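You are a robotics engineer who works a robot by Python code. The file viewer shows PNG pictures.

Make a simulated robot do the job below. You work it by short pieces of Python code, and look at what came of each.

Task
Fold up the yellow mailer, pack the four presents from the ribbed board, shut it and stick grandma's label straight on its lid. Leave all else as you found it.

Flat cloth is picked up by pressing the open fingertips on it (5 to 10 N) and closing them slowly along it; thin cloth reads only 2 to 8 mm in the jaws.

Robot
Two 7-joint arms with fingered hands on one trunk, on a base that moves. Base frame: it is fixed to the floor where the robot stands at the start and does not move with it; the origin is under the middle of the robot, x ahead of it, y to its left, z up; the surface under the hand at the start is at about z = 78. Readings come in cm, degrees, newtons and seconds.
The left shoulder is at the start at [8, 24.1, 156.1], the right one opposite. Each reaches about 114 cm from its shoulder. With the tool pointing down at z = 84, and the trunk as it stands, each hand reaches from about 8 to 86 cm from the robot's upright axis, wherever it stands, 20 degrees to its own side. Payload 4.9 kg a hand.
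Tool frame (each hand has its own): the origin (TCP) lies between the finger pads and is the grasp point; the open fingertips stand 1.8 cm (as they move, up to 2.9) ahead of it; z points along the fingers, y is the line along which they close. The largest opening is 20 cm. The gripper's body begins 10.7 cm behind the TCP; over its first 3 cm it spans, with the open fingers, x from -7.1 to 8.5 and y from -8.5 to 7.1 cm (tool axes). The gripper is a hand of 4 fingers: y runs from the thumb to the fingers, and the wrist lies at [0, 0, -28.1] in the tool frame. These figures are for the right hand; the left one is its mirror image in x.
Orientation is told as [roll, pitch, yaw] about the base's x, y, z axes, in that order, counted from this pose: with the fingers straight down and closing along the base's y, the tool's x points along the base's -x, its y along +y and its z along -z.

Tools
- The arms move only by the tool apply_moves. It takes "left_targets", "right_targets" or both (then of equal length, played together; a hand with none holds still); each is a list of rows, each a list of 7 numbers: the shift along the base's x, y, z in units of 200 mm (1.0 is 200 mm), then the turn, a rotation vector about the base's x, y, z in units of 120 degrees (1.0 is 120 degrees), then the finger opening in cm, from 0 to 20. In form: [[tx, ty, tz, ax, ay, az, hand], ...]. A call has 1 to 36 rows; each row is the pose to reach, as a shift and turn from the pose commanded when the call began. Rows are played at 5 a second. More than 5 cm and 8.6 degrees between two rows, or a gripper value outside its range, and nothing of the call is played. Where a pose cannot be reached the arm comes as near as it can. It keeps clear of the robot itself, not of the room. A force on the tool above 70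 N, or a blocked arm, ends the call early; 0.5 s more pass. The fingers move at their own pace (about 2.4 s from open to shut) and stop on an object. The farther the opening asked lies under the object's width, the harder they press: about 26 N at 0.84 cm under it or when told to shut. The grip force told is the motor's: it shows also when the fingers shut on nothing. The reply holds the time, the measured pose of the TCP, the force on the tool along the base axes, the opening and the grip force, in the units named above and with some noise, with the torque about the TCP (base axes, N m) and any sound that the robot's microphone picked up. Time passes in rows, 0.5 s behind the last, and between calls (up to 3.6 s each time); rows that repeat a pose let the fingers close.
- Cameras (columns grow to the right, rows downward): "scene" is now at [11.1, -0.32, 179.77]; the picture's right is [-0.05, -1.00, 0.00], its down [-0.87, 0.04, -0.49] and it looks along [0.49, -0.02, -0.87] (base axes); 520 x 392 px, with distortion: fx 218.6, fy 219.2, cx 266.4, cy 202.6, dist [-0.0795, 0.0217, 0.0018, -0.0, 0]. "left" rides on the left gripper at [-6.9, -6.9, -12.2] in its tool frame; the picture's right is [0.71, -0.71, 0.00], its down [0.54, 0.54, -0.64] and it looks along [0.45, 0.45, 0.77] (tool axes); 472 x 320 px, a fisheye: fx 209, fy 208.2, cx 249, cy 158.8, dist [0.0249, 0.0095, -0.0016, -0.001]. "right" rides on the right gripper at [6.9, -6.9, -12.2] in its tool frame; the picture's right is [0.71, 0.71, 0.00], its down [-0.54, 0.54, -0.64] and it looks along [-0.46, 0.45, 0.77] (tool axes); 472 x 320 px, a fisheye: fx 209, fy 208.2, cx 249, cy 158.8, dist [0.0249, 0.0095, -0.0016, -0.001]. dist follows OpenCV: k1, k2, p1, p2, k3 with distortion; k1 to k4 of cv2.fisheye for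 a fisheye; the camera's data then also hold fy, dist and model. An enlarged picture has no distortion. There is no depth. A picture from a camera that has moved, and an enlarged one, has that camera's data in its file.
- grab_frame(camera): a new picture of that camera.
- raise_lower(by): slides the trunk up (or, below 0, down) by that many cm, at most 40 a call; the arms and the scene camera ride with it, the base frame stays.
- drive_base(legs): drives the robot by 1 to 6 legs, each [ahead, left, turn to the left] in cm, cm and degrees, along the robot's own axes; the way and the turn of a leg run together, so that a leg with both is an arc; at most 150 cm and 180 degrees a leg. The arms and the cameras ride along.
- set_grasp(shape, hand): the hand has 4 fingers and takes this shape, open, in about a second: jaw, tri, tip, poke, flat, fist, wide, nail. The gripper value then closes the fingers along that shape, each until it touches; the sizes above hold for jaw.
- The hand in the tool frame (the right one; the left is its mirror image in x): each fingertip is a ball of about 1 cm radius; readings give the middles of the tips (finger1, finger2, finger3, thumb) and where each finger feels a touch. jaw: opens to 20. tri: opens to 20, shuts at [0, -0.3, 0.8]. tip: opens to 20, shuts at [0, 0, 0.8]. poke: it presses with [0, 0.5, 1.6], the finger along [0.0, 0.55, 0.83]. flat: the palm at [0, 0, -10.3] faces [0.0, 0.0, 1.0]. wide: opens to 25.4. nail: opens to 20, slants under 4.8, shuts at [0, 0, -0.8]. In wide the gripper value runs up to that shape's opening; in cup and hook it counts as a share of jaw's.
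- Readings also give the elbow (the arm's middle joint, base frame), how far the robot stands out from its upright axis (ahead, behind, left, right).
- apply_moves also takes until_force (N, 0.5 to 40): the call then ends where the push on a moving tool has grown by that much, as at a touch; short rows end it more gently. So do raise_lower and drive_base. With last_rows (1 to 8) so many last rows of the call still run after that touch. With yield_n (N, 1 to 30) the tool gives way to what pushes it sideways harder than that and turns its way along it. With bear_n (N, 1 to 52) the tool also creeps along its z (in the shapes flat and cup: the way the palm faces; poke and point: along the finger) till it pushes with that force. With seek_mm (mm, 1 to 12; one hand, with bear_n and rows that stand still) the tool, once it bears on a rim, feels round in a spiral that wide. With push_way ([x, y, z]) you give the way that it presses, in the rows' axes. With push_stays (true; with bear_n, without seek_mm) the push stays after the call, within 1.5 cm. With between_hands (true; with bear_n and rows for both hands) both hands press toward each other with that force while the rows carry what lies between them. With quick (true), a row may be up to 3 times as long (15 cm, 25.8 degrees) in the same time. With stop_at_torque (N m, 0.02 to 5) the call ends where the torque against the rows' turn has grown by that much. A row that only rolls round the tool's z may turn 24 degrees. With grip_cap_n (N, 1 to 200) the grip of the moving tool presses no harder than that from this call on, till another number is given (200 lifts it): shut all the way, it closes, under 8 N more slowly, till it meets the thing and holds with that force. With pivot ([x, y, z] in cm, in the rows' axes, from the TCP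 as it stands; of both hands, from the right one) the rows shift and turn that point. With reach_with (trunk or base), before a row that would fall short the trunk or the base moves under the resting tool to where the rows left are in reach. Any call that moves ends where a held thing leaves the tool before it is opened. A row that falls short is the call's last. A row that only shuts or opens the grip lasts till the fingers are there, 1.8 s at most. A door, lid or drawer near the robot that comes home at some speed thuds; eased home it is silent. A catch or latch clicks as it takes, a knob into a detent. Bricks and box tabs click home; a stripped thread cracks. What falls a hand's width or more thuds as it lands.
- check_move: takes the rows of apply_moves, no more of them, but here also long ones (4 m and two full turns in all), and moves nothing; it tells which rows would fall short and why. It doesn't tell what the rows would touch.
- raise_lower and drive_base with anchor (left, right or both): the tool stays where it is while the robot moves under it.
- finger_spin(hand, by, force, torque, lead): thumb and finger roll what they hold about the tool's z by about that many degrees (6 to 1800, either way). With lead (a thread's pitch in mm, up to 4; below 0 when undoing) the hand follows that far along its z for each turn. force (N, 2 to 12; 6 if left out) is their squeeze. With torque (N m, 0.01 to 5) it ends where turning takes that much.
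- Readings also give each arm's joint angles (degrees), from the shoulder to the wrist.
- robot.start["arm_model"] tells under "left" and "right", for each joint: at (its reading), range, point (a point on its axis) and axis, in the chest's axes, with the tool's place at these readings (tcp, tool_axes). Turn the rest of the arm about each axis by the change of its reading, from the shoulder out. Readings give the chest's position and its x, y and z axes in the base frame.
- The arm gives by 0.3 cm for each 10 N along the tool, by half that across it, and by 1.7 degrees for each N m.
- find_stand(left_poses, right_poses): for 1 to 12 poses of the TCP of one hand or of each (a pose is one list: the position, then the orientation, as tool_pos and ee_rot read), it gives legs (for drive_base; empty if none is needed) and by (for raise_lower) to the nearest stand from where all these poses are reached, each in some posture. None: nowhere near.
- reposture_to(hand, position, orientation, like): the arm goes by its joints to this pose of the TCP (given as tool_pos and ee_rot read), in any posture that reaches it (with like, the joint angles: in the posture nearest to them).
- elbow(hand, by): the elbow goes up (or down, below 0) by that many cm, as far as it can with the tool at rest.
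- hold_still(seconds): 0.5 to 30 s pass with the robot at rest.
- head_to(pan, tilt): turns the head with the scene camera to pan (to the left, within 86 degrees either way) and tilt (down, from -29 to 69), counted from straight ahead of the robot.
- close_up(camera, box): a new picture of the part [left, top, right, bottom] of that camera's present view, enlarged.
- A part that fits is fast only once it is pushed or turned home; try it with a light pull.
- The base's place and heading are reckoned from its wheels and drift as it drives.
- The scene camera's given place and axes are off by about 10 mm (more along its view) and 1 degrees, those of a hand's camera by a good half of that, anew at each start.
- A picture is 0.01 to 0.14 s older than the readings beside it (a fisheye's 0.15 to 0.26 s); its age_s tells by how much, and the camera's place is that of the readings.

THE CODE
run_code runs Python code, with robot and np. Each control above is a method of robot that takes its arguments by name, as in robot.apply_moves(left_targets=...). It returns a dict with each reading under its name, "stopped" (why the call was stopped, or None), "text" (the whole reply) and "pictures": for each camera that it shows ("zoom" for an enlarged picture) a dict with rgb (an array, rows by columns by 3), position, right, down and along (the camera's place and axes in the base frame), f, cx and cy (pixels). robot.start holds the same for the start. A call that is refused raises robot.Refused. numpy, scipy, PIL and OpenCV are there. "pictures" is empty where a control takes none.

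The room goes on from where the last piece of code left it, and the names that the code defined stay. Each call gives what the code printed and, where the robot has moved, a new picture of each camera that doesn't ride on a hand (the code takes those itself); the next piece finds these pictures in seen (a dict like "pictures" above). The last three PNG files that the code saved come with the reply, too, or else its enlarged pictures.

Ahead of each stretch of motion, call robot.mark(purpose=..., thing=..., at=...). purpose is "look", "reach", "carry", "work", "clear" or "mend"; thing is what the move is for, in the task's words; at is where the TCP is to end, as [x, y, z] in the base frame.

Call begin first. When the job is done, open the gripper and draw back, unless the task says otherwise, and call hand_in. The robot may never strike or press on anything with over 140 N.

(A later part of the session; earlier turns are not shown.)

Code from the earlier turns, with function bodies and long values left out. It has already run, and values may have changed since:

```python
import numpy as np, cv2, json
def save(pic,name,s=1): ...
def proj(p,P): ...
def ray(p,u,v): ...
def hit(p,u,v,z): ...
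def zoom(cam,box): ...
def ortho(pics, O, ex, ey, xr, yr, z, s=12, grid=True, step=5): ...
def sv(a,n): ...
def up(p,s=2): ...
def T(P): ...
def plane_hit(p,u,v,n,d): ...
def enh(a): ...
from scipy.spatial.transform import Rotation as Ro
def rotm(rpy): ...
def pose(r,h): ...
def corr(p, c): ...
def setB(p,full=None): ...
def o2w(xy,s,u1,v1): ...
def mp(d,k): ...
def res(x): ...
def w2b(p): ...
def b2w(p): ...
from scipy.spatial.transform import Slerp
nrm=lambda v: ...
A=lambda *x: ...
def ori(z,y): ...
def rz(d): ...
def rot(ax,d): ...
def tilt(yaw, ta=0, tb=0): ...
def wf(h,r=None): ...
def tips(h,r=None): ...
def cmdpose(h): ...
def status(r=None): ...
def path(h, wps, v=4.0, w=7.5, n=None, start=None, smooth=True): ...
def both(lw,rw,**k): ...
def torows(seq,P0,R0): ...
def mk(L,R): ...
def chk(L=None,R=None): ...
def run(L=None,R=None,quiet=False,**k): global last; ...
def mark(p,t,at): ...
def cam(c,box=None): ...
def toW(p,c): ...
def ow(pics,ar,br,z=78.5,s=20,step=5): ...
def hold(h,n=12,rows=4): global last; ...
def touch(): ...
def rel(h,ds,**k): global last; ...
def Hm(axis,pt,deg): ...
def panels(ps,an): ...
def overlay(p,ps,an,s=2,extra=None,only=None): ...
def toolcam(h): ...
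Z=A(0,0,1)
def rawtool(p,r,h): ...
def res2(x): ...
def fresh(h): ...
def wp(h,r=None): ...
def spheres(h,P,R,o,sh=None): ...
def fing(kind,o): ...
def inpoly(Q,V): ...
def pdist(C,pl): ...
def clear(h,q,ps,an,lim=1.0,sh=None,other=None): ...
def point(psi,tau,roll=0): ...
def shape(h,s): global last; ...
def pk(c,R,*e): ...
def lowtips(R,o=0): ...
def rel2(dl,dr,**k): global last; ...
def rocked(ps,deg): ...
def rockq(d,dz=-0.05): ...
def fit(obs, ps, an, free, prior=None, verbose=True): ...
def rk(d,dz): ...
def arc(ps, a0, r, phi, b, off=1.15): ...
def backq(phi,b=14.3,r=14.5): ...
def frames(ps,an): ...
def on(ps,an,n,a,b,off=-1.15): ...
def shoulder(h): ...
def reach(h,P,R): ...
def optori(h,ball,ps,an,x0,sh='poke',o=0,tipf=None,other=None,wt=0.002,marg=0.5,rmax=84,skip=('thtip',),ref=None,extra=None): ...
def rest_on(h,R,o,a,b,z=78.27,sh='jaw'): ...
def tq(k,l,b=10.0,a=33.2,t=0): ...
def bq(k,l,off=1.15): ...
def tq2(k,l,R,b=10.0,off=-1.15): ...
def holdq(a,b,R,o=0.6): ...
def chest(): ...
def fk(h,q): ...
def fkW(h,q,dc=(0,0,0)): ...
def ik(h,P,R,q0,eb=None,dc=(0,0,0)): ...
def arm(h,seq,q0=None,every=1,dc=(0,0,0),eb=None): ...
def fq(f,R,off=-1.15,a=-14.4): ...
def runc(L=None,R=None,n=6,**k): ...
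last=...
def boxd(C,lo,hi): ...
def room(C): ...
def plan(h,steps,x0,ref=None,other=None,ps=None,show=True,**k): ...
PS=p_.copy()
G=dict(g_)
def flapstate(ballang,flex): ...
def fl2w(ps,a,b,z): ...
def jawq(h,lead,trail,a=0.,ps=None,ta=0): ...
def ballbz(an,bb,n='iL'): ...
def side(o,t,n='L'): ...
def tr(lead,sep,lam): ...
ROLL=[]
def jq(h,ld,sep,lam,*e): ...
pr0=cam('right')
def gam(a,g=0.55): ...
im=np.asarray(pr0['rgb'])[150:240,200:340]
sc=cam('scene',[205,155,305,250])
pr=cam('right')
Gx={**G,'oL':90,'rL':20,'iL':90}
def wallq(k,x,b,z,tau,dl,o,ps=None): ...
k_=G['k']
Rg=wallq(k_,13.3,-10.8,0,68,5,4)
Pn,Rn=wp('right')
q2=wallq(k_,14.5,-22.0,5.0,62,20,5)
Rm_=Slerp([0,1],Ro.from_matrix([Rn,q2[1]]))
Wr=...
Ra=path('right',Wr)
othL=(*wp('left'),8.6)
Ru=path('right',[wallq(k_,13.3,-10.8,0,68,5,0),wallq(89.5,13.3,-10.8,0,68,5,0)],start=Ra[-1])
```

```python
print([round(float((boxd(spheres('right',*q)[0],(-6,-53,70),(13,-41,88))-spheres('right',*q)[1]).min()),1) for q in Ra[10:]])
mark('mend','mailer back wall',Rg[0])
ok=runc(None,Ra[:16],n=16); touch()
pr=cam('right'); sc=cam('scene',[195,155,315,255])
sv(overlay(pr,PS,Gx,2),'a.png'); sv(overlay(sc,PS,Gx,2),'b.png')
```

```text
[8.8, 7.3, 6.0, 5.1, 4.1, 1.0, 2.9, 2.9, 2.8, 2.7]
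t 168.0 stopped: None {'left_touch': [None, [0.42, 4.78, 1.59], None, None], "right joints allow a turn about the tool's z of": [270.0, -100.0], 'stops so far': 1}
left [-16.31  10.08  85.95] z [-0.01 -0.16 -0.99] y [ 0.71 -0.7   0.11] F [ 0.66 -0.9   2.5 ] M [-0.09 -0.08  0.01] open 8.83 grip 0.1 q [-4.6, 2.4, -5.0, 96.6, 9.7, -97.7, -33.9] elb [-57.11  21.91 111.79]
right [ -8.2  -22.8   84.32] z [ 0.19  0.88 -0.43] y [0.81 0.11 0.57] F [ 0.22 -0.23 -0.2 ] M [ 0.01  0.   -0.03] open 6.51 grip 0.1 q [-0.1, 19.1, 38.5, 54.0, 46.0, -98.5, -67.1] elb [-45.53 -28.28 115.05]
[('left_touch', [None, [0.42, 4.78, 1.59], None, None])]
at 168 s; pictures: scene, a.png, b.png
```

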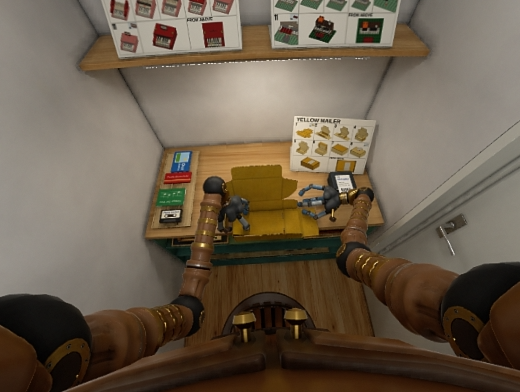

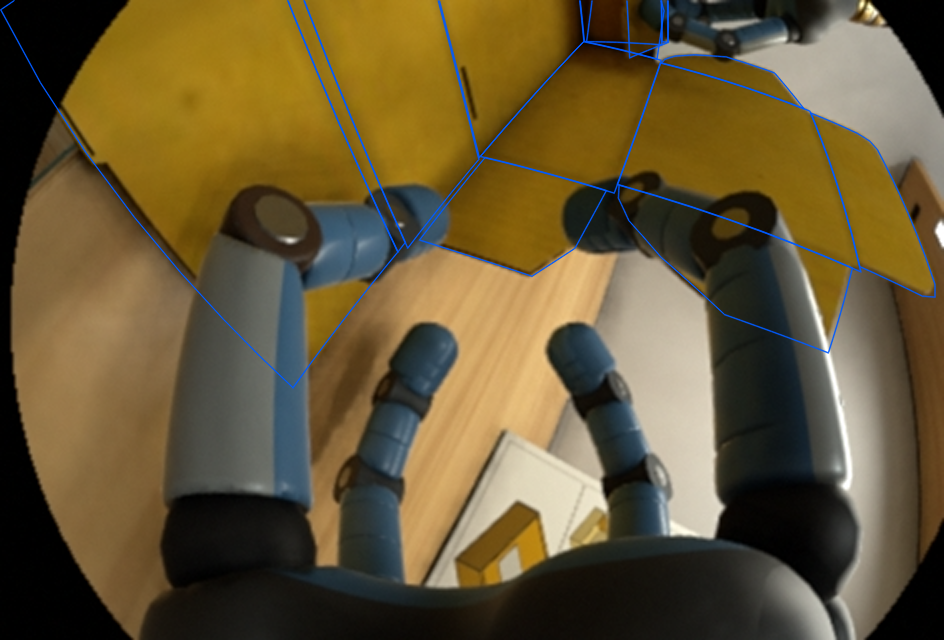

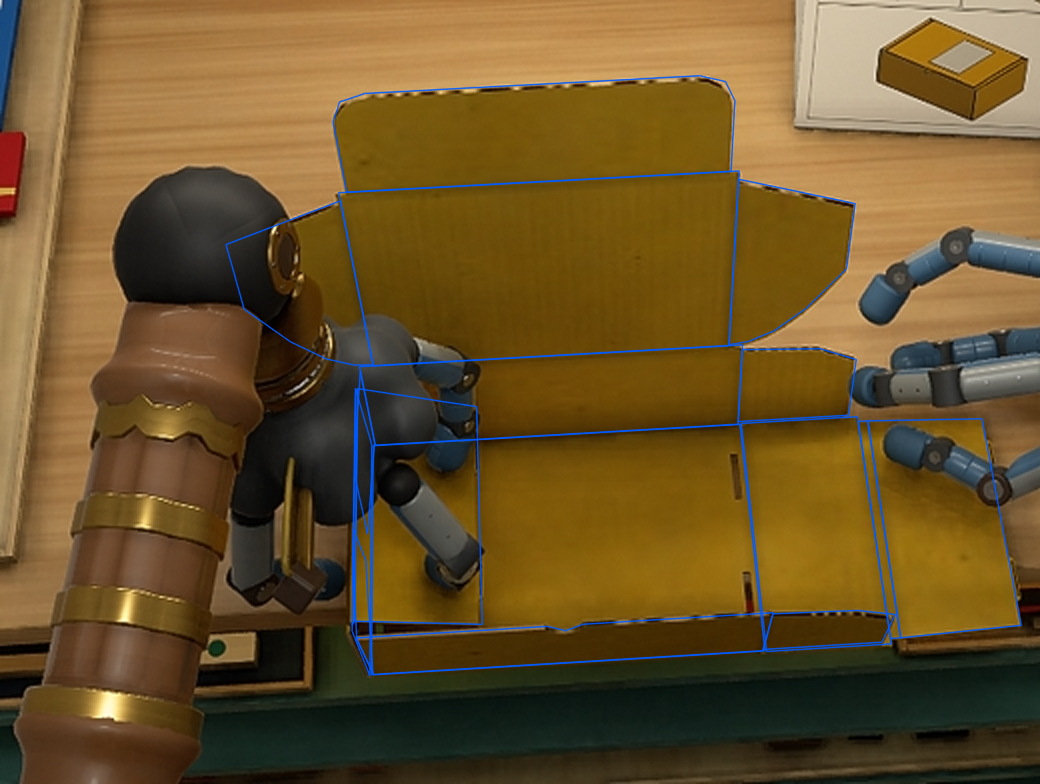

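```python
Rin=path('right',[wallq(k_,13.6,-16.5,0.1,68,11,5.5)+(3,),wallq(k_,13.3,-11.2,0,68,5,3.6)+(2.5,),wallq(k_,13.3,-10.8,0,68,5,2.5)+(2.5,)])
Rin+= [wallq(k_,13.3,-10.8,0,68,5,0)]*2
run(None,Rin); touch()
pr=cam('right'); sc=cam('scene',[195,155,315,255])
sv(overlay(pr,PS,Gx,2),'a.png'); sv(overlay(sc,PS,Gx,2),'b.png')
```

```text
t 171.6 stopped: None {'left_mean force': [-0.37, -0.08, 1.02], 'left_touch': [None, [0.49, 4.77, 1.56], None, None], 'right_mean force': [0.13, 0.12, 0.14], 'right_touch': [[0.63, 0.08, 0.73], [0.05, 0.59, 0.67], [-0.54, -0.14, 0.71], [-0.18, -0.6, 0.74]], "right joints allow a turn about the tool's z of": [250.0, -100.0], 'stops so far': 1}
left [-16.24  10.29  85.94] z [-0.01 -0.16 -0.99] y [ 0.71 -0.7   0.11] F [-0.27 -0.58  0.9 ] M [-0.04 -0.05  0.  ] open 8.82 grip 0.0 q [-4.6, 2.4, -5.0, 96.5, 9.6, -97.7, -33.8] elb [-57.11  21.91 111.79]
right [ -7.2  -12.08  83.88] z [ 0.02  0.92 -0.39] y [0.83 0.2  0.52] F [ 0.    0.22 -0.3 ] M [-0.02  0.04  0.  ] open 0.67 grip 26.5 q [-4.3, 24.8, 34.6, 42.0, 45.3, -96.2, -66.4] elb [-41.09 -26.35 116.8 ]
[('left_touch', [None, [0.49, 4.77, 1.56], None, None]), ('right_touch', [[0.63, 0.08, 0.73], [0.05, 0.59, 0.67], [-0.54, -0.14, 0.71], [-0.18, -0.6, 0.74]])]
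at 172 s; pictures: scene, a.png, b.png
```

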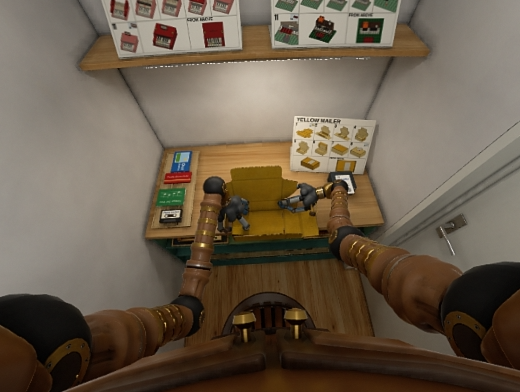

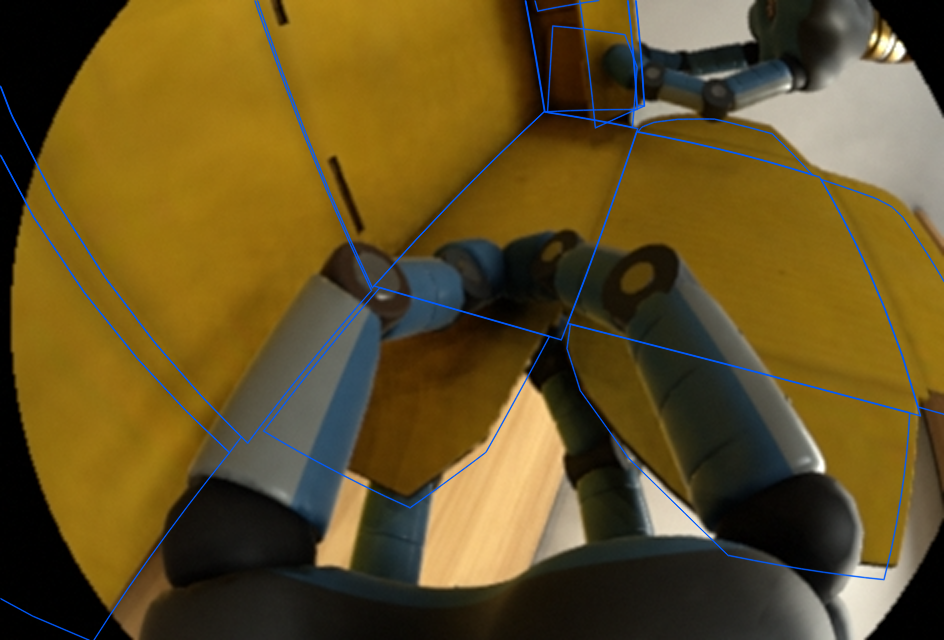

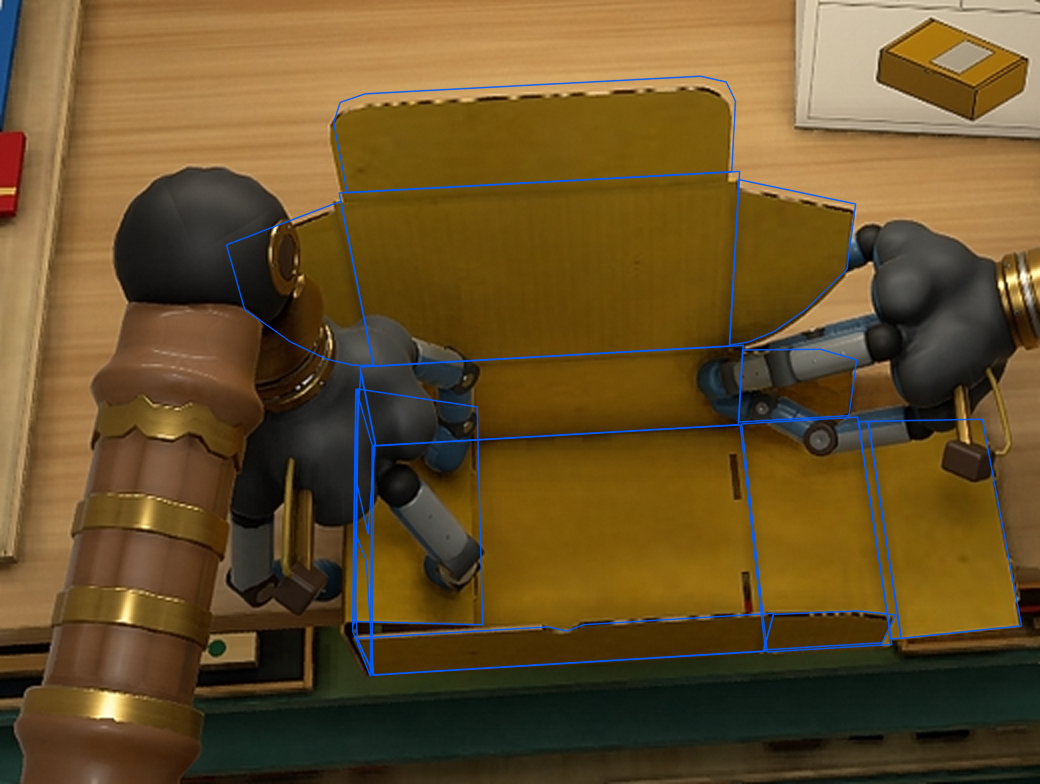

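```python
Pn,Rn=wp('right'); cr=fl2w(PS,8,0,0); ax=rz(PS[3])@A(0,-1,0)
Ru=[(cr+rot(ax,d)@(Pn-cr)+A(0,0,-0.012*d),rot(ax,d)@Rn,0) for d in (3,6.5,9.5)]
run(None,Ru); touch()
pr=cam('right'); sc=cam('scene',[195,155,315,255]); pl=cam('left')
Gx={**G,'k':89,'oL':88,'rL':45,'iL':65}
sv(overlay(pr,PS,Gx,2),'a.png'); sv(overlay(sc,PS,Gx,2),'b.png'); sv(overlay(pl,PS,Gx,2),'c.png')
```

```text
t 172.6 stopped: None {'left_touch': [None, [0.44, 4.73, 1.73], None, None], 'right_touch': [[0.55, 0.13, 0.65], [0.13, 0.59, 0.71], [-0.64, -0.04, 0.68], [-0.21, -0.6, 0.76]], "right joints allow a turn about the tool's z of": [250.0, -100.0], 'stops so far': 1}
left [-16.24  10.29  85.93] z [-0.01 -0.16 -0.99] y [ 0.71 -0.7   0.11] F [-0.8  0.5  0.3] M [-0.02 -0.02  0.  ] open 8.76 grip 0.0 q [-4.6, 2.4, -5.0, 96.5, 9.6, -97.7, -33.9] elb [-57.19  21.79 111.43]
right [ -8.2  -12.07  83.9 ] z [ 0.08  0.92 -0.38] y [0.74 0.2  0.65] F [0.14 0.85 0.2 ] M [-0.02  0.   -0.01] open 0.67 grip 26.2 q [-7.6, 20.0, 35.6, 49.1, 50.4, -95.0, -72.8] elb [-44.83 -25.08 115.19]
[('left_touch', [None, [0.44, 4.73, 1.73], None, None]), ('right_touch', [[0.55, 0.13, 0.65], [0.13, 0.59, 0.71], [-0.64, -0.04, 0.68], [-0.21, -0.6, 0.76]])]
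at 173 s; pictures: scene, a.png, b.png, c.png
```

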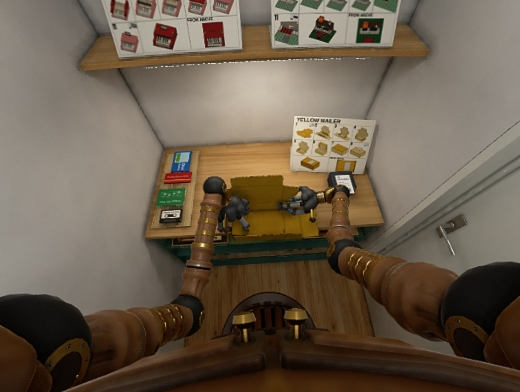

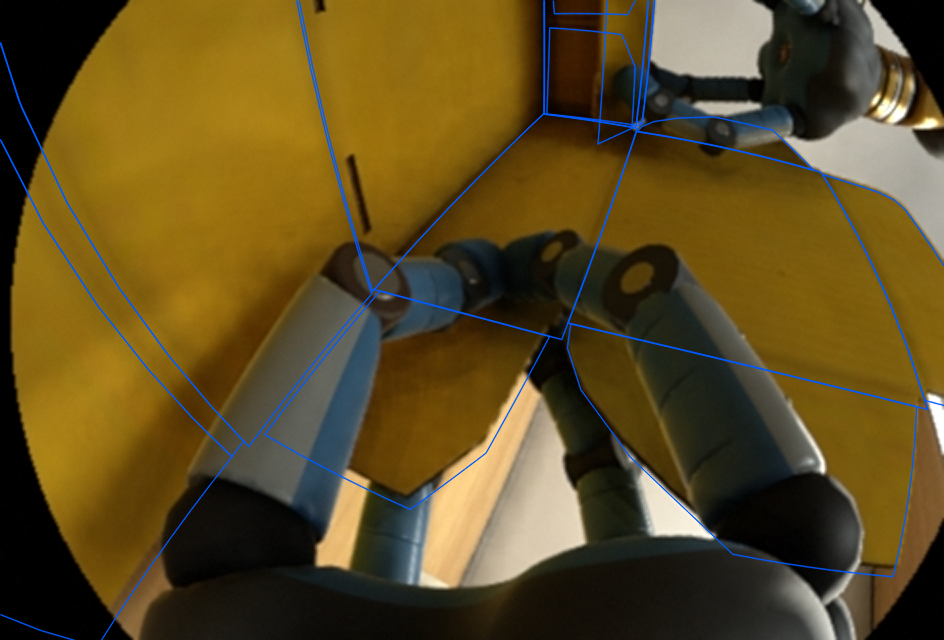

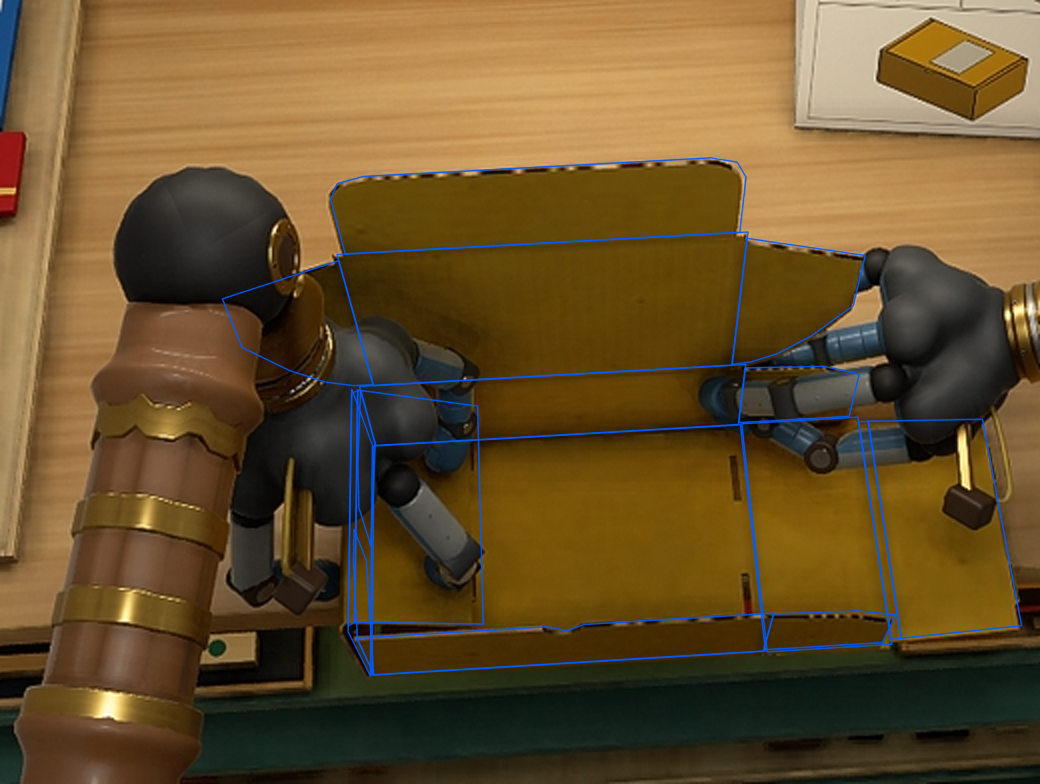

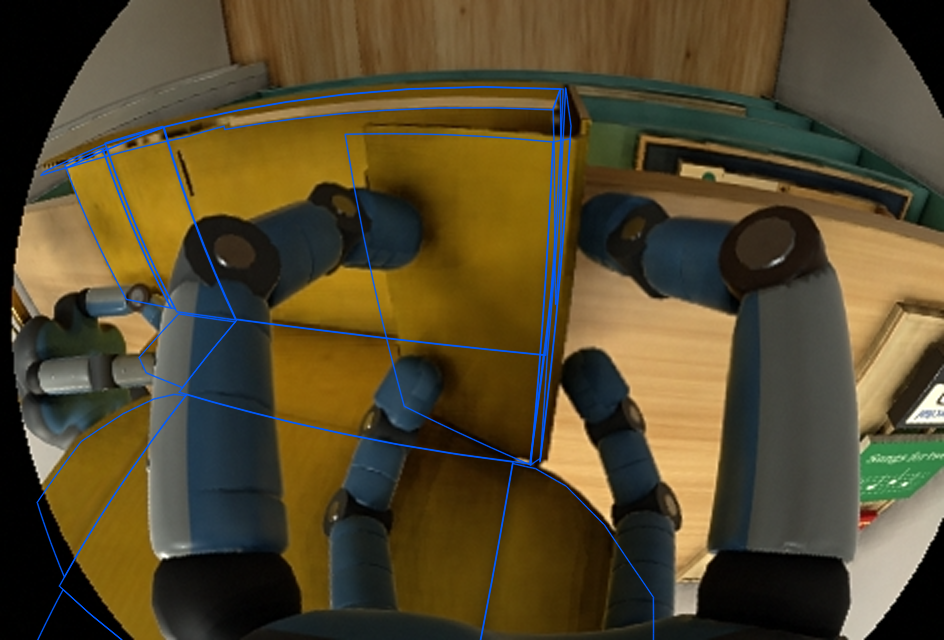

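```python
zl=cam('left',[255,30,315,90]); zs=cam('scene',[226,222,250,243]); zl2=cam('left',[235,185,295,245])
sv(enh(gam(up(zl,2),.7)),'a.png'); sv(enh(gam(up(zs,2),.7)),'b.png'); sv(enh(gam(up(zl2,2),.7)),'c.png'); print(tips('left')-PS[:3], zl['position']-PS[:3])
```

```text
[[-3.99  7.08  7.86]
 [ 2.99  7.07  7.86]
 [ 2.69 14.01  6.64]
 [-3.93 13.98  6.62]] [-10.54  12.65  19.24]
at 173 s; pictures: a.png, b.png, c.png
```

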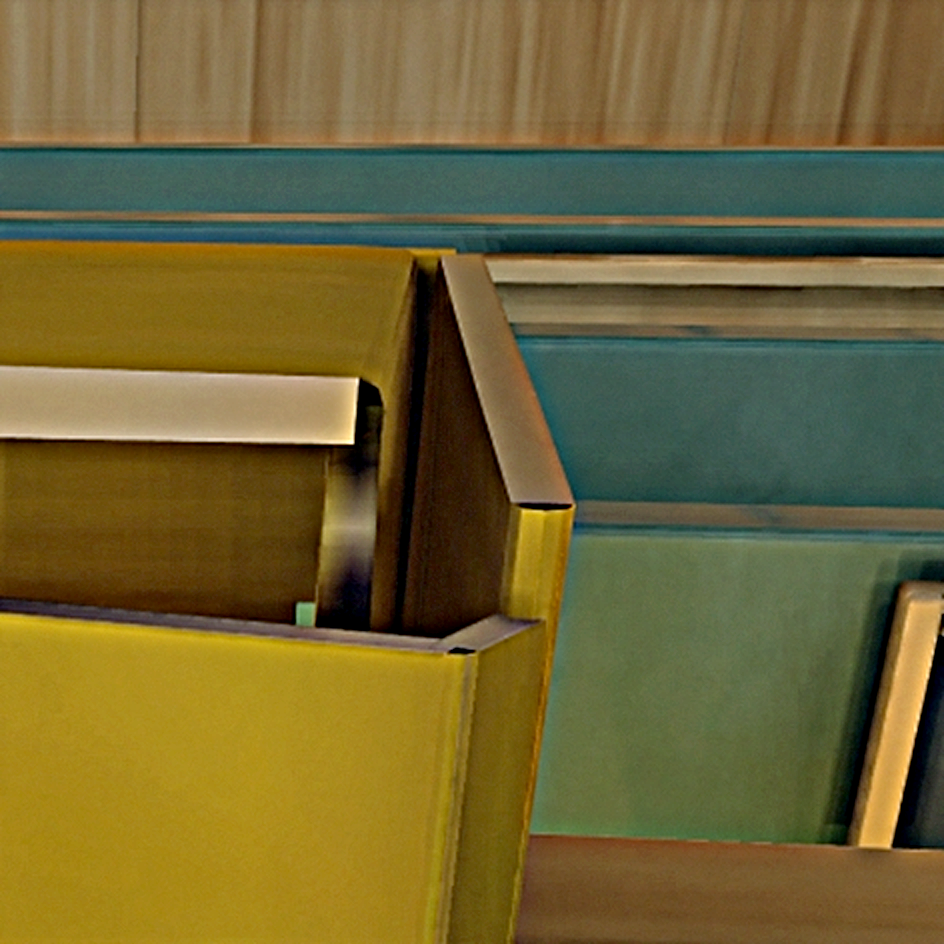

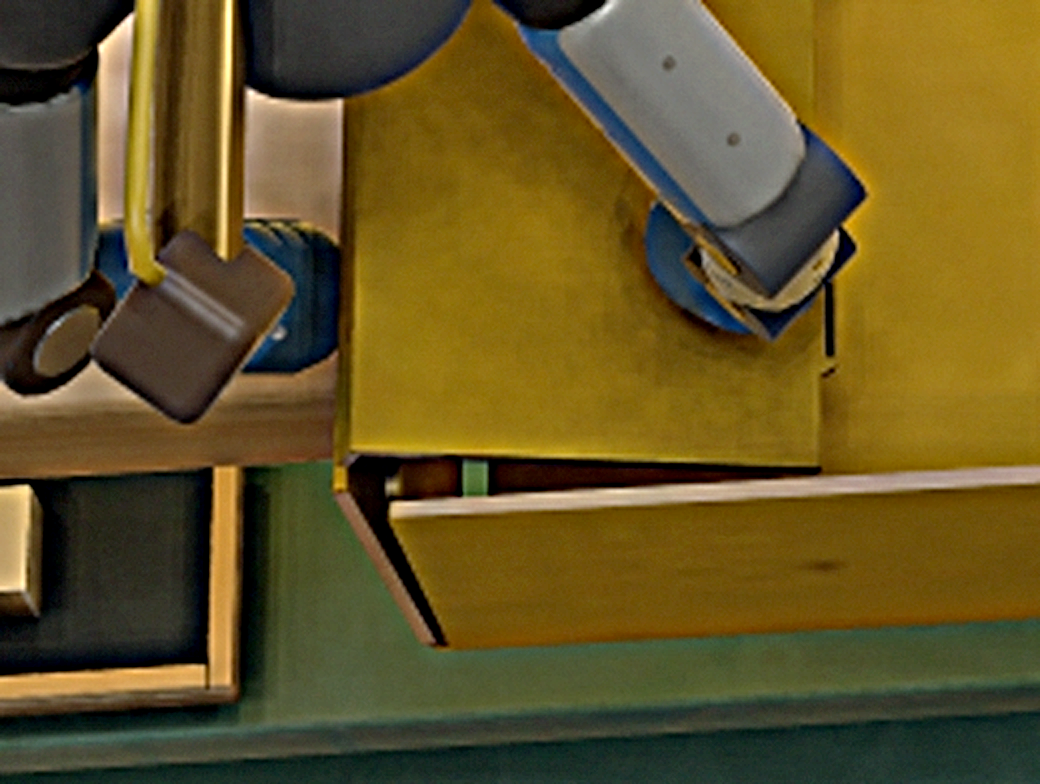

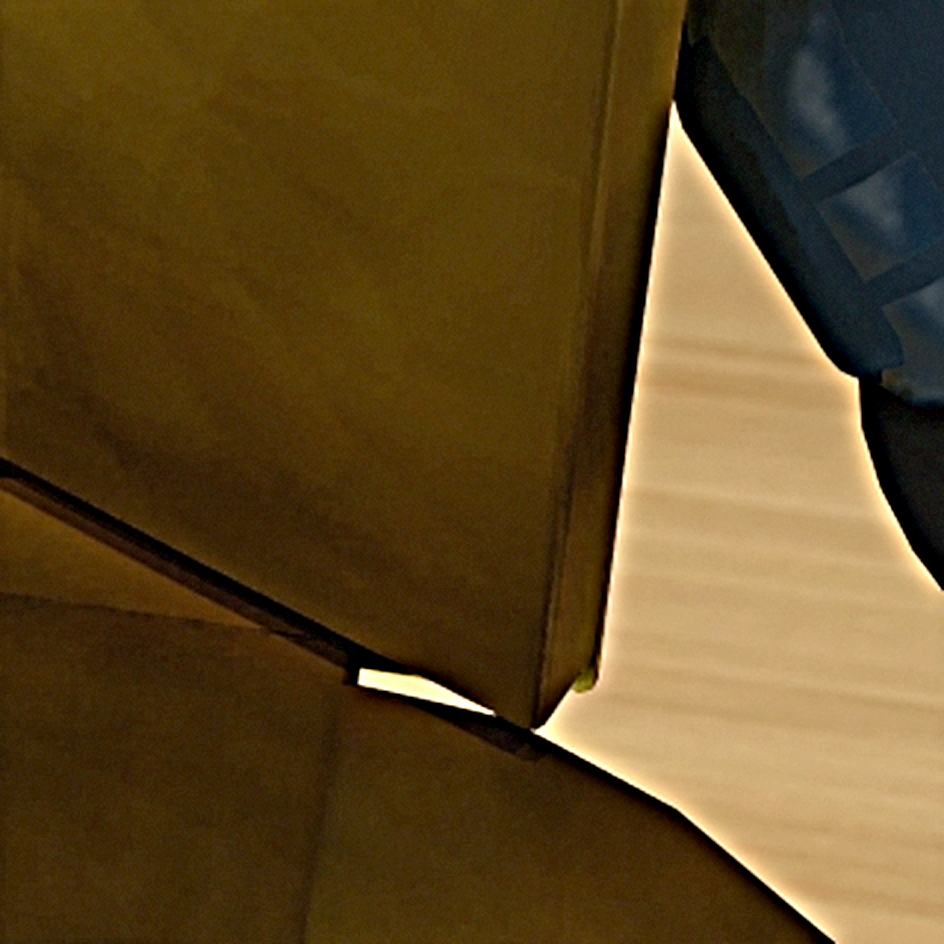

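```python
PS[1]+=0.1; G['k']=89
RL2=[(125,ballbz(side(90,125),26.4),A(13.5,6.0)),(145,ballbz(side(90,145),25.9),A(13.5,5.4)),(165,ballbz(side(90,165),25.3),A(13.5,5.1)),(180,ballbz(side(90,180),24.9),A(13.5,4.9))]
othR=(*wp('right'),0.6)
for t_,ld,tl in RL2:
    q=jawq('left',ld,tl,a=-0.5); print(t_,ld,round(q[2],1),q[1][:,2],clear('left',q,PS,{**G,**side(90,t_)},lim=.2,other=othR))
mark('work','roll mailer left inner panel',jawq('left',*RL2[-1][1:],a=-.5)[0])
L=path('left',[jawq('left',ld,tl,a=-0.5)+(0.7,) for t_,ld,tl in RL2[:2]],w=5); print(len(L))
run(L,until_force=12); touch(); print(tips('left')-PS[:3])
pr=cam('right'); pl=cam('left'); Gx={**G,**side(90,145)}
sv(overlay(pr,PS,Gx,2),'a.png'); sv(overlay(pl,PS,Gx,2),'c.png')
```

```text
125 [6.66 5.94] 7.7 [ 0.    0.01 -1.  ] {'efL:thtip': -0.0, 'ekL:f3tip': 0.1, 'oL:f3tip': 0.0, 'oL:thtip': 0.0, 'iL:f1tip': 0.0, 'iL:f2tip': 0.0}
145 [7.97 4.61] 5.9 [ 0.    0.14 -0.99] {'efL:thd': 0.2, 'efL:thtip': -0.1, 'ekL:f3tip': 0.1, 'oL:f3tip': 0.0, 'oL:thtip': -0.0, 'iL:f1tip': 0.1, 'iL:f2tip': 0.1}
165 [9.51 3.98] 3.9 [ 0.    0.27 -0.96] {'efL:thd': 0.1, 'efL:thtip': -0.1, 'ekL:f3tip': 0.0, 'oL:f3d': 0.2, 'oL:f3tip': -0.0, 'oL:thd': 0.2, 'oL:thtip': -0.0, 'iL:f1tip': 0.1, 'iL:f2tip': 0.1}
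180 [10.6   3.85] 2.4 [ 0.    0.34 -0.94] {'efL:thd': 0.0, 'efL:thtip': -0.1, 'ekL:f3d': 0.2, 'ekL:f3tip': 0.0, 'oL:f3d': 0.2, 'oL:f3tip': 0.0, 'oL:thd': 0.2, 'oL:thtip': -0.0, 'iL:f1tip': 0.1, 'iL:f2tip': 0.1}
4
t 174.0 stopped: None {'left_touch': [[-2.01, -0.44, 1.14], None, [1.68, 0.03, 0.1], None], 'right_touch': [[0.75, 0.12, 1.09], [0.16, 0.64, 0.67], [-0.74, -0.04, 0.7], [-0.07, -0.59, 0.78]], "left joints allow a turn about the tool's z of": [150.0, -200.0], 'stops so far': 1}
left [-16.27  10.34  84.18] z [-0.    0.14 -0.99] y [ 0.71 -0.7  -0.1 ] F [0.37 1.29 2.9 ] M [0.   0.02 0.1 ] open 5.19 grip 0.1 q [-9.5, 4.6, -10.2, 91.6, -6.6, -98.6, -25.8] elb [-55.43  20.62 111.79]
right [ -8.21 -12.27  83.98] z [ 0.07  0.92 -0.38] y [0.74 0.21 0.65] F [-0.84 -3.75 -0.2 ] M [-0.05  0.03  0.17] open 0.66 grip 26.0 q [-7.1, 20.3, 35.4, 48.7, 50.1, -95.5, -73.1] elb [-44.5  -25.3  115.22]
[('left_touch', [[-2.01, -0.44, 1.14], None, [1.68, 0.03, 0.1], None]), ('right_touch', [[0.75, 0.12, 1.09], [0.16, 0.64, 0.67], [-0.74, -0.04, 0.7], [-0.07, -0.59, 0.78]])]
[[-1.83  8.82  5.26]
 [ 1.33  8.92  5.29]
 [ 0.9  12.5   5.81]
 [-2.26 12.5   5.62]]
at 174 s; pictures: scene, a.png, c.png
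```

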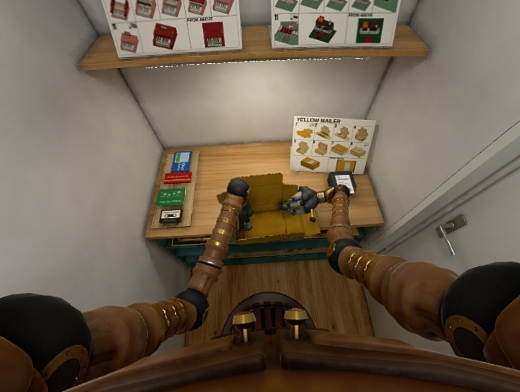

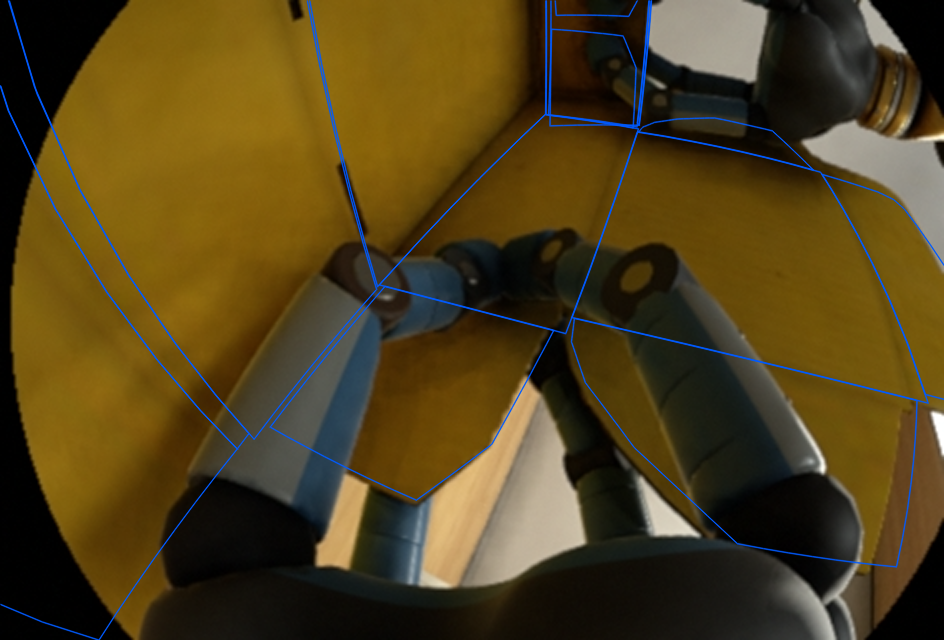

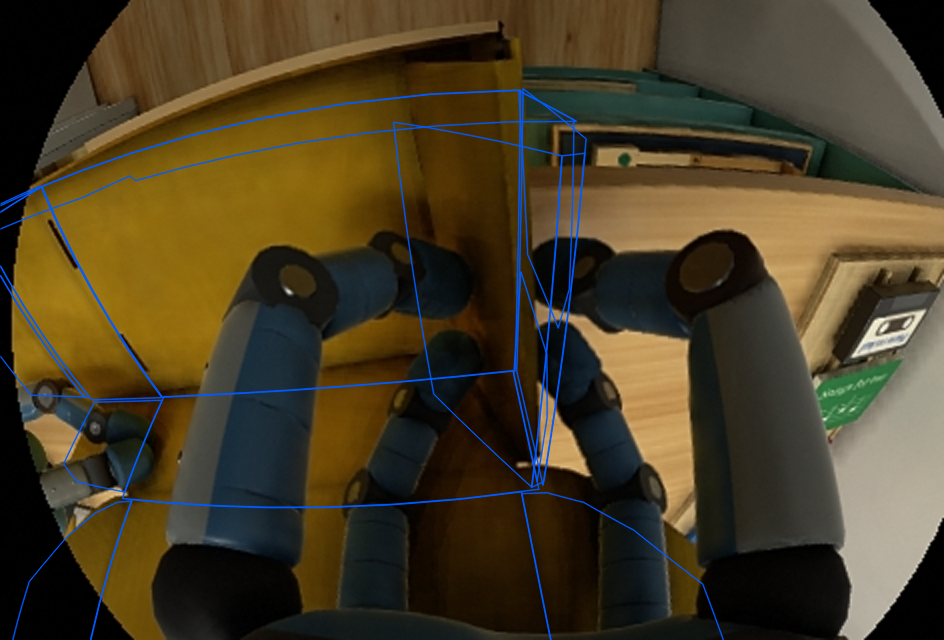

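```python
print(last['text'])
print([round(q[2],2) for q in L])
f_=robot.grab_frame(camera='left'); print({k:v for k,v in f_.items() if k.startswith('left') or k=='clock'})
sc=cam('scene',[195,155,315,255]); pl=cam('left'); pr=cam('right')
sv(overlay(sc,PS,Gx,2),'a.png'); sv(enh(gam(up(pl,2),.7)),'b.png'); sv(enh(gam(up(pr,2),.7)),'c.png')
```

```text
clock: 174.0
left_tool_pos: [59.88, 16.02, 84.18]
left_ee_rot: [-5.6, 5.5, -161.2]
left_ft_force: [0.9, 1.0, 2.9]
left_moment: [0.01, 0.02, 0.1]
left_opening: 5.19
left_grasp_force: 0.1
left_shape: jaw
left_fingertips: [[-2.35, 0.21, 0.24], [-0.04, 2.38, 0.23], [2.22, -0.48, 0.2], [-0.03, -2.7, 0.38]]
left_touch: [[-2.01, -0.44, 1.14], -, [1.68, 0.03, 0.1], -]
left_joint angles: [-9.5, 4.6, -10.2, 91.6, -6.6, -98.6, -25.8]
left_elbow: [29.22, 42.45, 111.79]
right_tool_pos: [57.19, -7.84, 83.98]
right_ee_rot: [59.7, 41.6, -51.7]
right_ft_force: [-2.4, -3.0, -0.2]
right_moment: [-0.03, 0.05, 0.17]
right_opening: 0.66
right_grasp_force: 26.0
right_shape: jaw
right_fingertips: [[1.08, -0.04, 0.63], [-0.14, 1.15, 0.8], [-1.05, 0.05, 0.7], [-0.03, -1.07, 0.73]]
right_touch: [[0.75, 0.12, 1.09], [0.16, 0.64, 0.67], [-0.74, -0.04, 0.7], [-0.07, -0.59, 0.78]]
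right_joint angles: [-7.1, 20.3, 35.4, 48.7, 50.1, -95.5, -73.1]
right_elbow: [18.87, -3.61, 115.22]
left joints allow a turn about the tool's z of: [150.0, -200.0]
trunk travel left (down, up): [-57.9, 26.1]
robot x, y, heading: [5.43, 29.85, -26.5]
stands out: [69.5, 30.0, 33.0, 42.5]
chest position: [5.92, 29.28, 156.12]
chest axes: [[0.8961, -0.4439, -0.0033], [0.4439, 0.8961, 0.0008], [0.0026, -0.0022, 1.0]]
head pan, tilt: [-2.7, 60.4]
stops so far: 1
[8.43, 7.81, 6.89, 5.9]
{}
at 175 s; pictures: a.png, b.png, c.png
```

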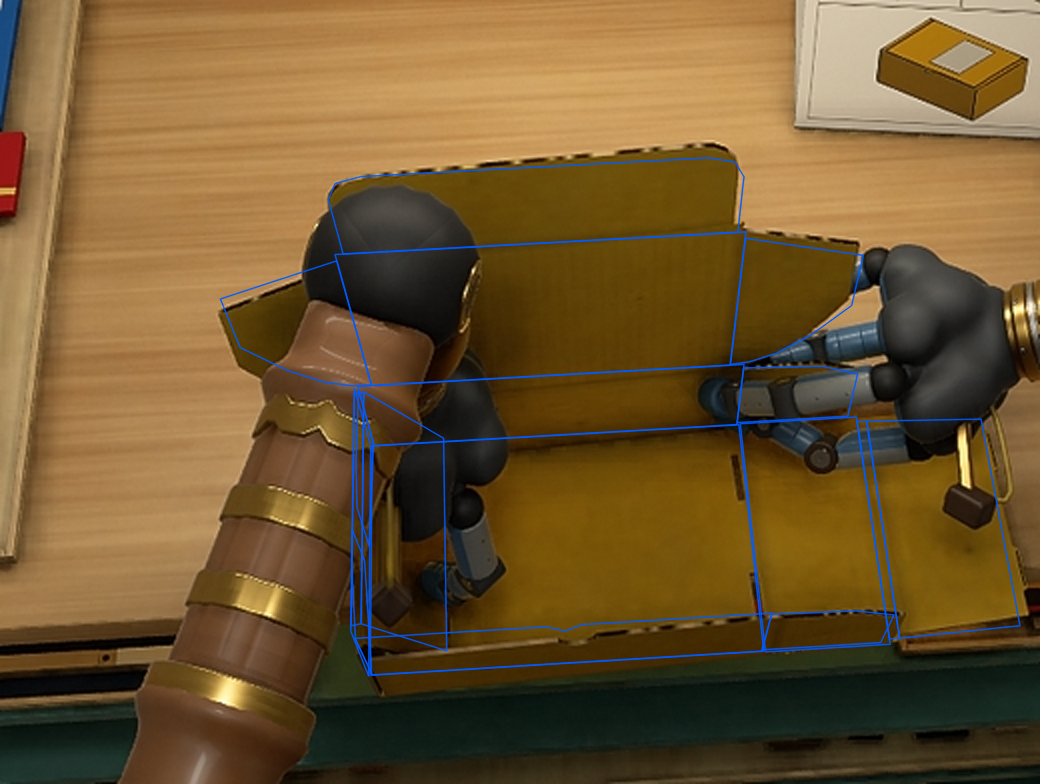

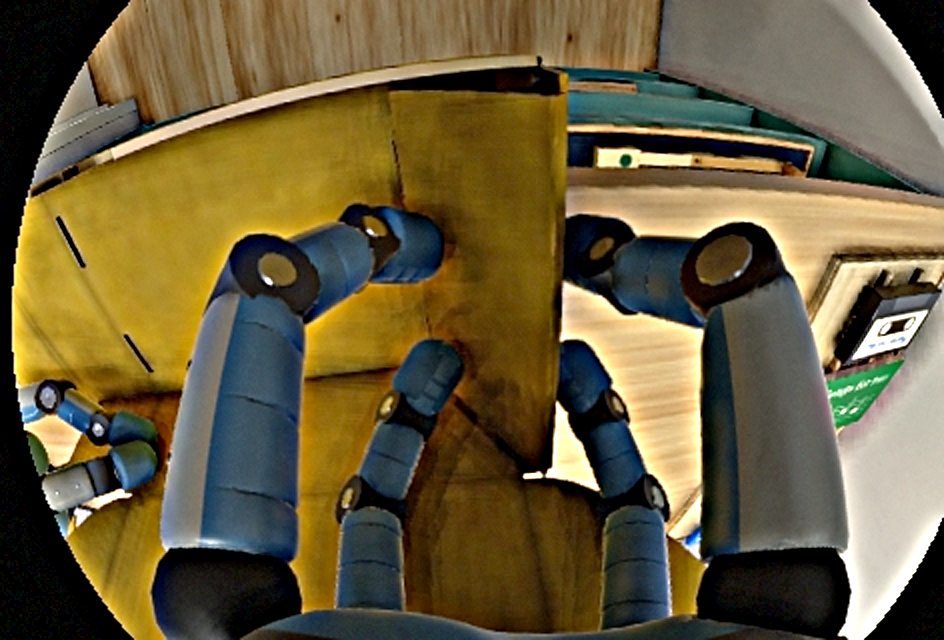

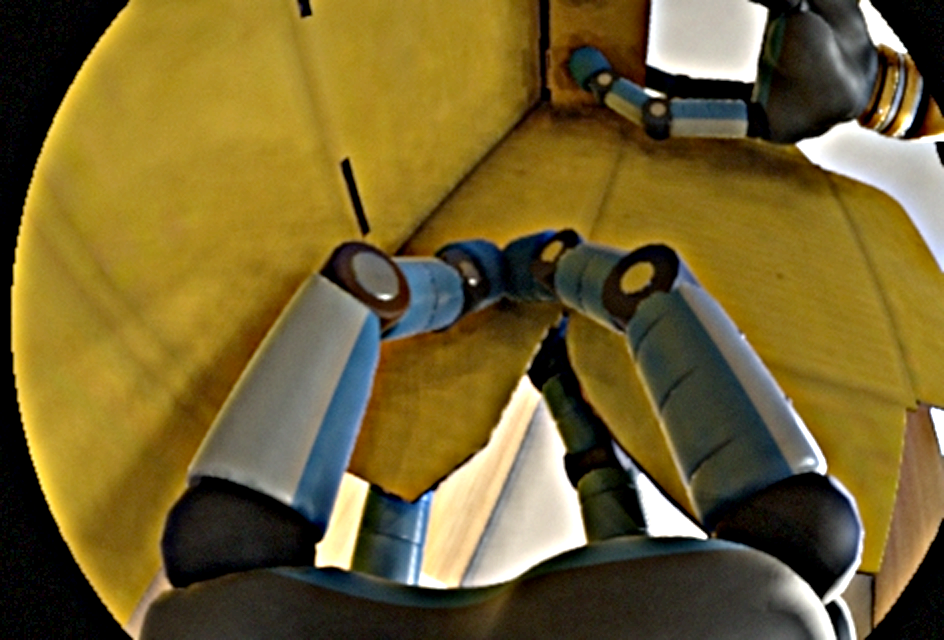

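```python
PSn,Gn=fit([(sc,2,[('f',6,(383,694)),('f',(1,5),(600,633)),('f',(1,5),(400,653)),('f',(1,5),(740,620)),('floor',(2,3),(540,447)),('floor',(2,3),(680,432)),('iR',1,(1027,608)),('wL',5,(219,311)),('wR',5,(860,243))]),
 (pl,2,[('f',5,(539,62)),('oL',1,(563,73)),('oL',2,(548,466)),('iL',1,(392,92)),('floor',(2,3),(330,374))]),
 (pr,2,[('floor',(2,3),(470,176)),('floor',(2,3),(520,121)),('oR',(0,3),(325,140)),('oR',(0,3),(300,40))])],PS,{**G,**side(90,145)},['a','b','yaw','k','f','oL','iL','l','wR'],prior={'k':3,'f':3,'oL':4,'l':3,'wR':8})
sv(overlay(sc,PSn,Gn,2),'a.png'); sv(overlay(pl,PSn,Gn,2),'b.png'); sv(overlay(pr,PSn,Gn,2),'c.png')
```

```text
{'a': (-16.65, 0.1), 'b': (-0.82, 0.1), 'yaw': (2.77, 0.2), 'k': (87.38, 1.7), 'f': (86.53, 0.7), 'oL': (88.63, 0.9), 'iL': (79.3, 1.3), 'l': (0.99, 2.6), 'wR': (2.04, 2.4)} rms cm 0.09
at 175 s; pictures: a.png, b.png, c.png
```

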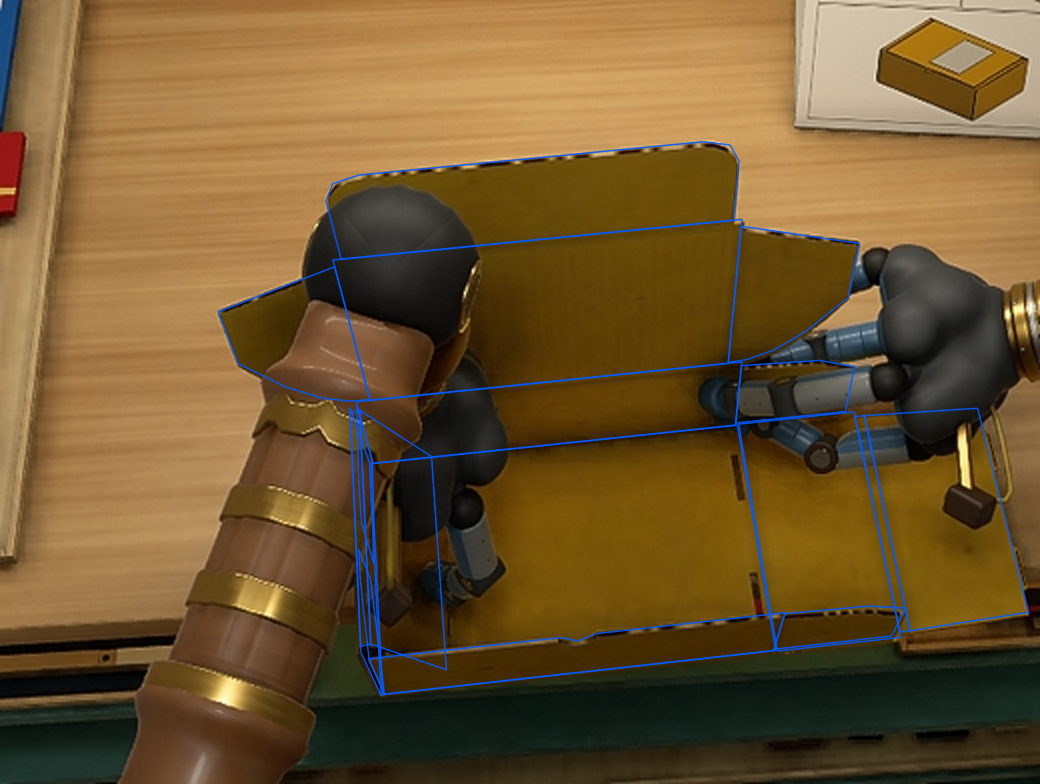

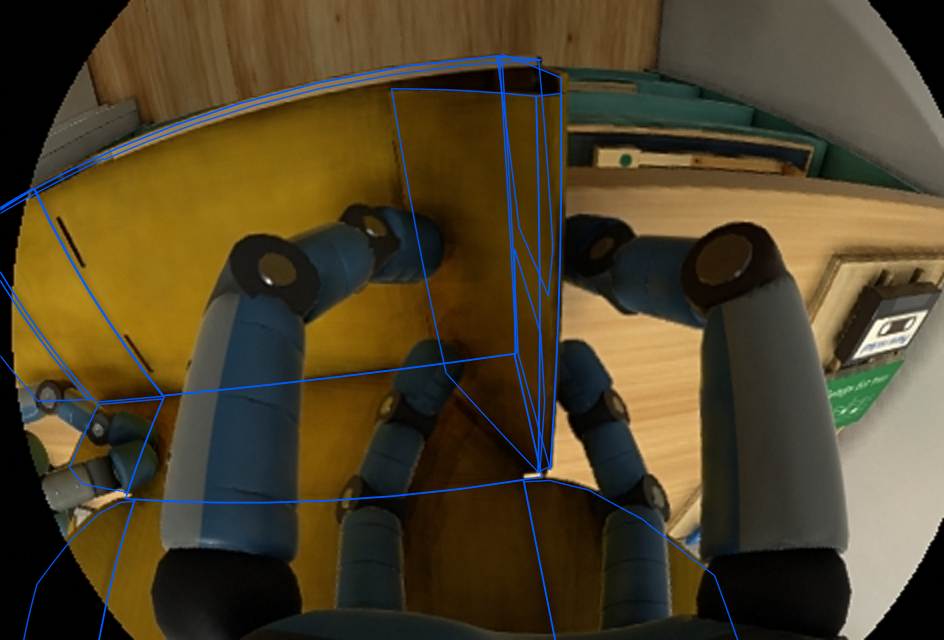

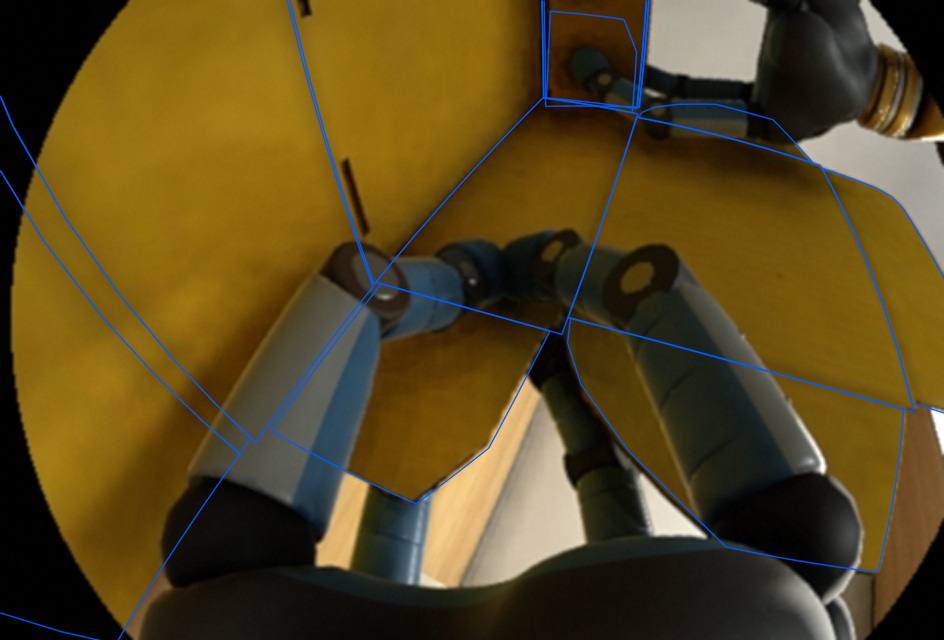

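```python
PS=PSn; G.update(k=87.4,l=1.5)
L=path('left',[jawq('left',ld,tl+A(0.1,0),a=0)+(0.7,) for t_,ld,tl in RL2[2:]],w=5)
L+=[(L[-1][0],L[-1][1],0.8)]*2; print(len(L))
run(L,until_force=15); touch(); print(tips('left')-PS[:3]); print([l for l in last['text'].split('\n') if 'sound' in l or 'click' in l or 'heard' in l])
pr=cam('right'); pl=cam('left'); Gx={**G,**side(90,180)}
sv(overlay(pr,PS,Gx,2),'a.png'); sv(enh(gam(up(pl,2),.7)),'c.png')
```

```text
5
t 181.3 stopped: None {'left_mean force': [-0.36, -1.84, 0.54], 'left_touch': [None, [0.43, 3.49, 1.8], None, None], 'right_mean force': [0.35, 1.66, 0.14], 'right_touch': [[0.71, 0.16, 0.86], [0.09, 0.6, 0.72], [-0.53, -0.11, 0.72], [-0.2, -0.56, 0.71]], "left joints allow a turn about the tool's z of": [150.0, -190.0], 'stops so far': 1}
left [-17.28  11.    83.41] z [-0.02  0.33 -0.94] y [ 0.74 -0.63 -0.24] F [ 1.1  -2.25  1.3 ] M [-0.06  0.   -0.04] open 5.25 grip 4.9 q [-12.4, 6.5, -13.1, 86.7, -15.6, -102.1, -18.6] elb [-54.47  19.94 112.12]
right [ -8.27 -12.02  83.96] z [ 0.08  0.92 -0.38] y [0.74 0.2  0.65] F [-0.79  1.62  0.1 ] M [0.03 0.01 0.08] open 0.72 grip 26.3 q [-7.5, 20.1, 35.5, 49.0, 50.4, -95.1, -72.8] elb [-44.69 -25.46 115.15]
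[('left_touch', [None, [0.43, 3.49, 1.8], None, None]), ('right_touch', [[0.71, 0.16, 0.86], [0.09, 0.6, 0.72], [-0.53, -0.11, 0.72], [-0.2, -0.56, 0.71]])]
[[-2.99  9.58  3.9 ]
 [ 1.81  9.65  3.79]
 [ 0.97 13.68  5.32]
 [-2.95 13.82  5.42]]
[]
at 182 s; pictures: scene, a.png, c.png
```

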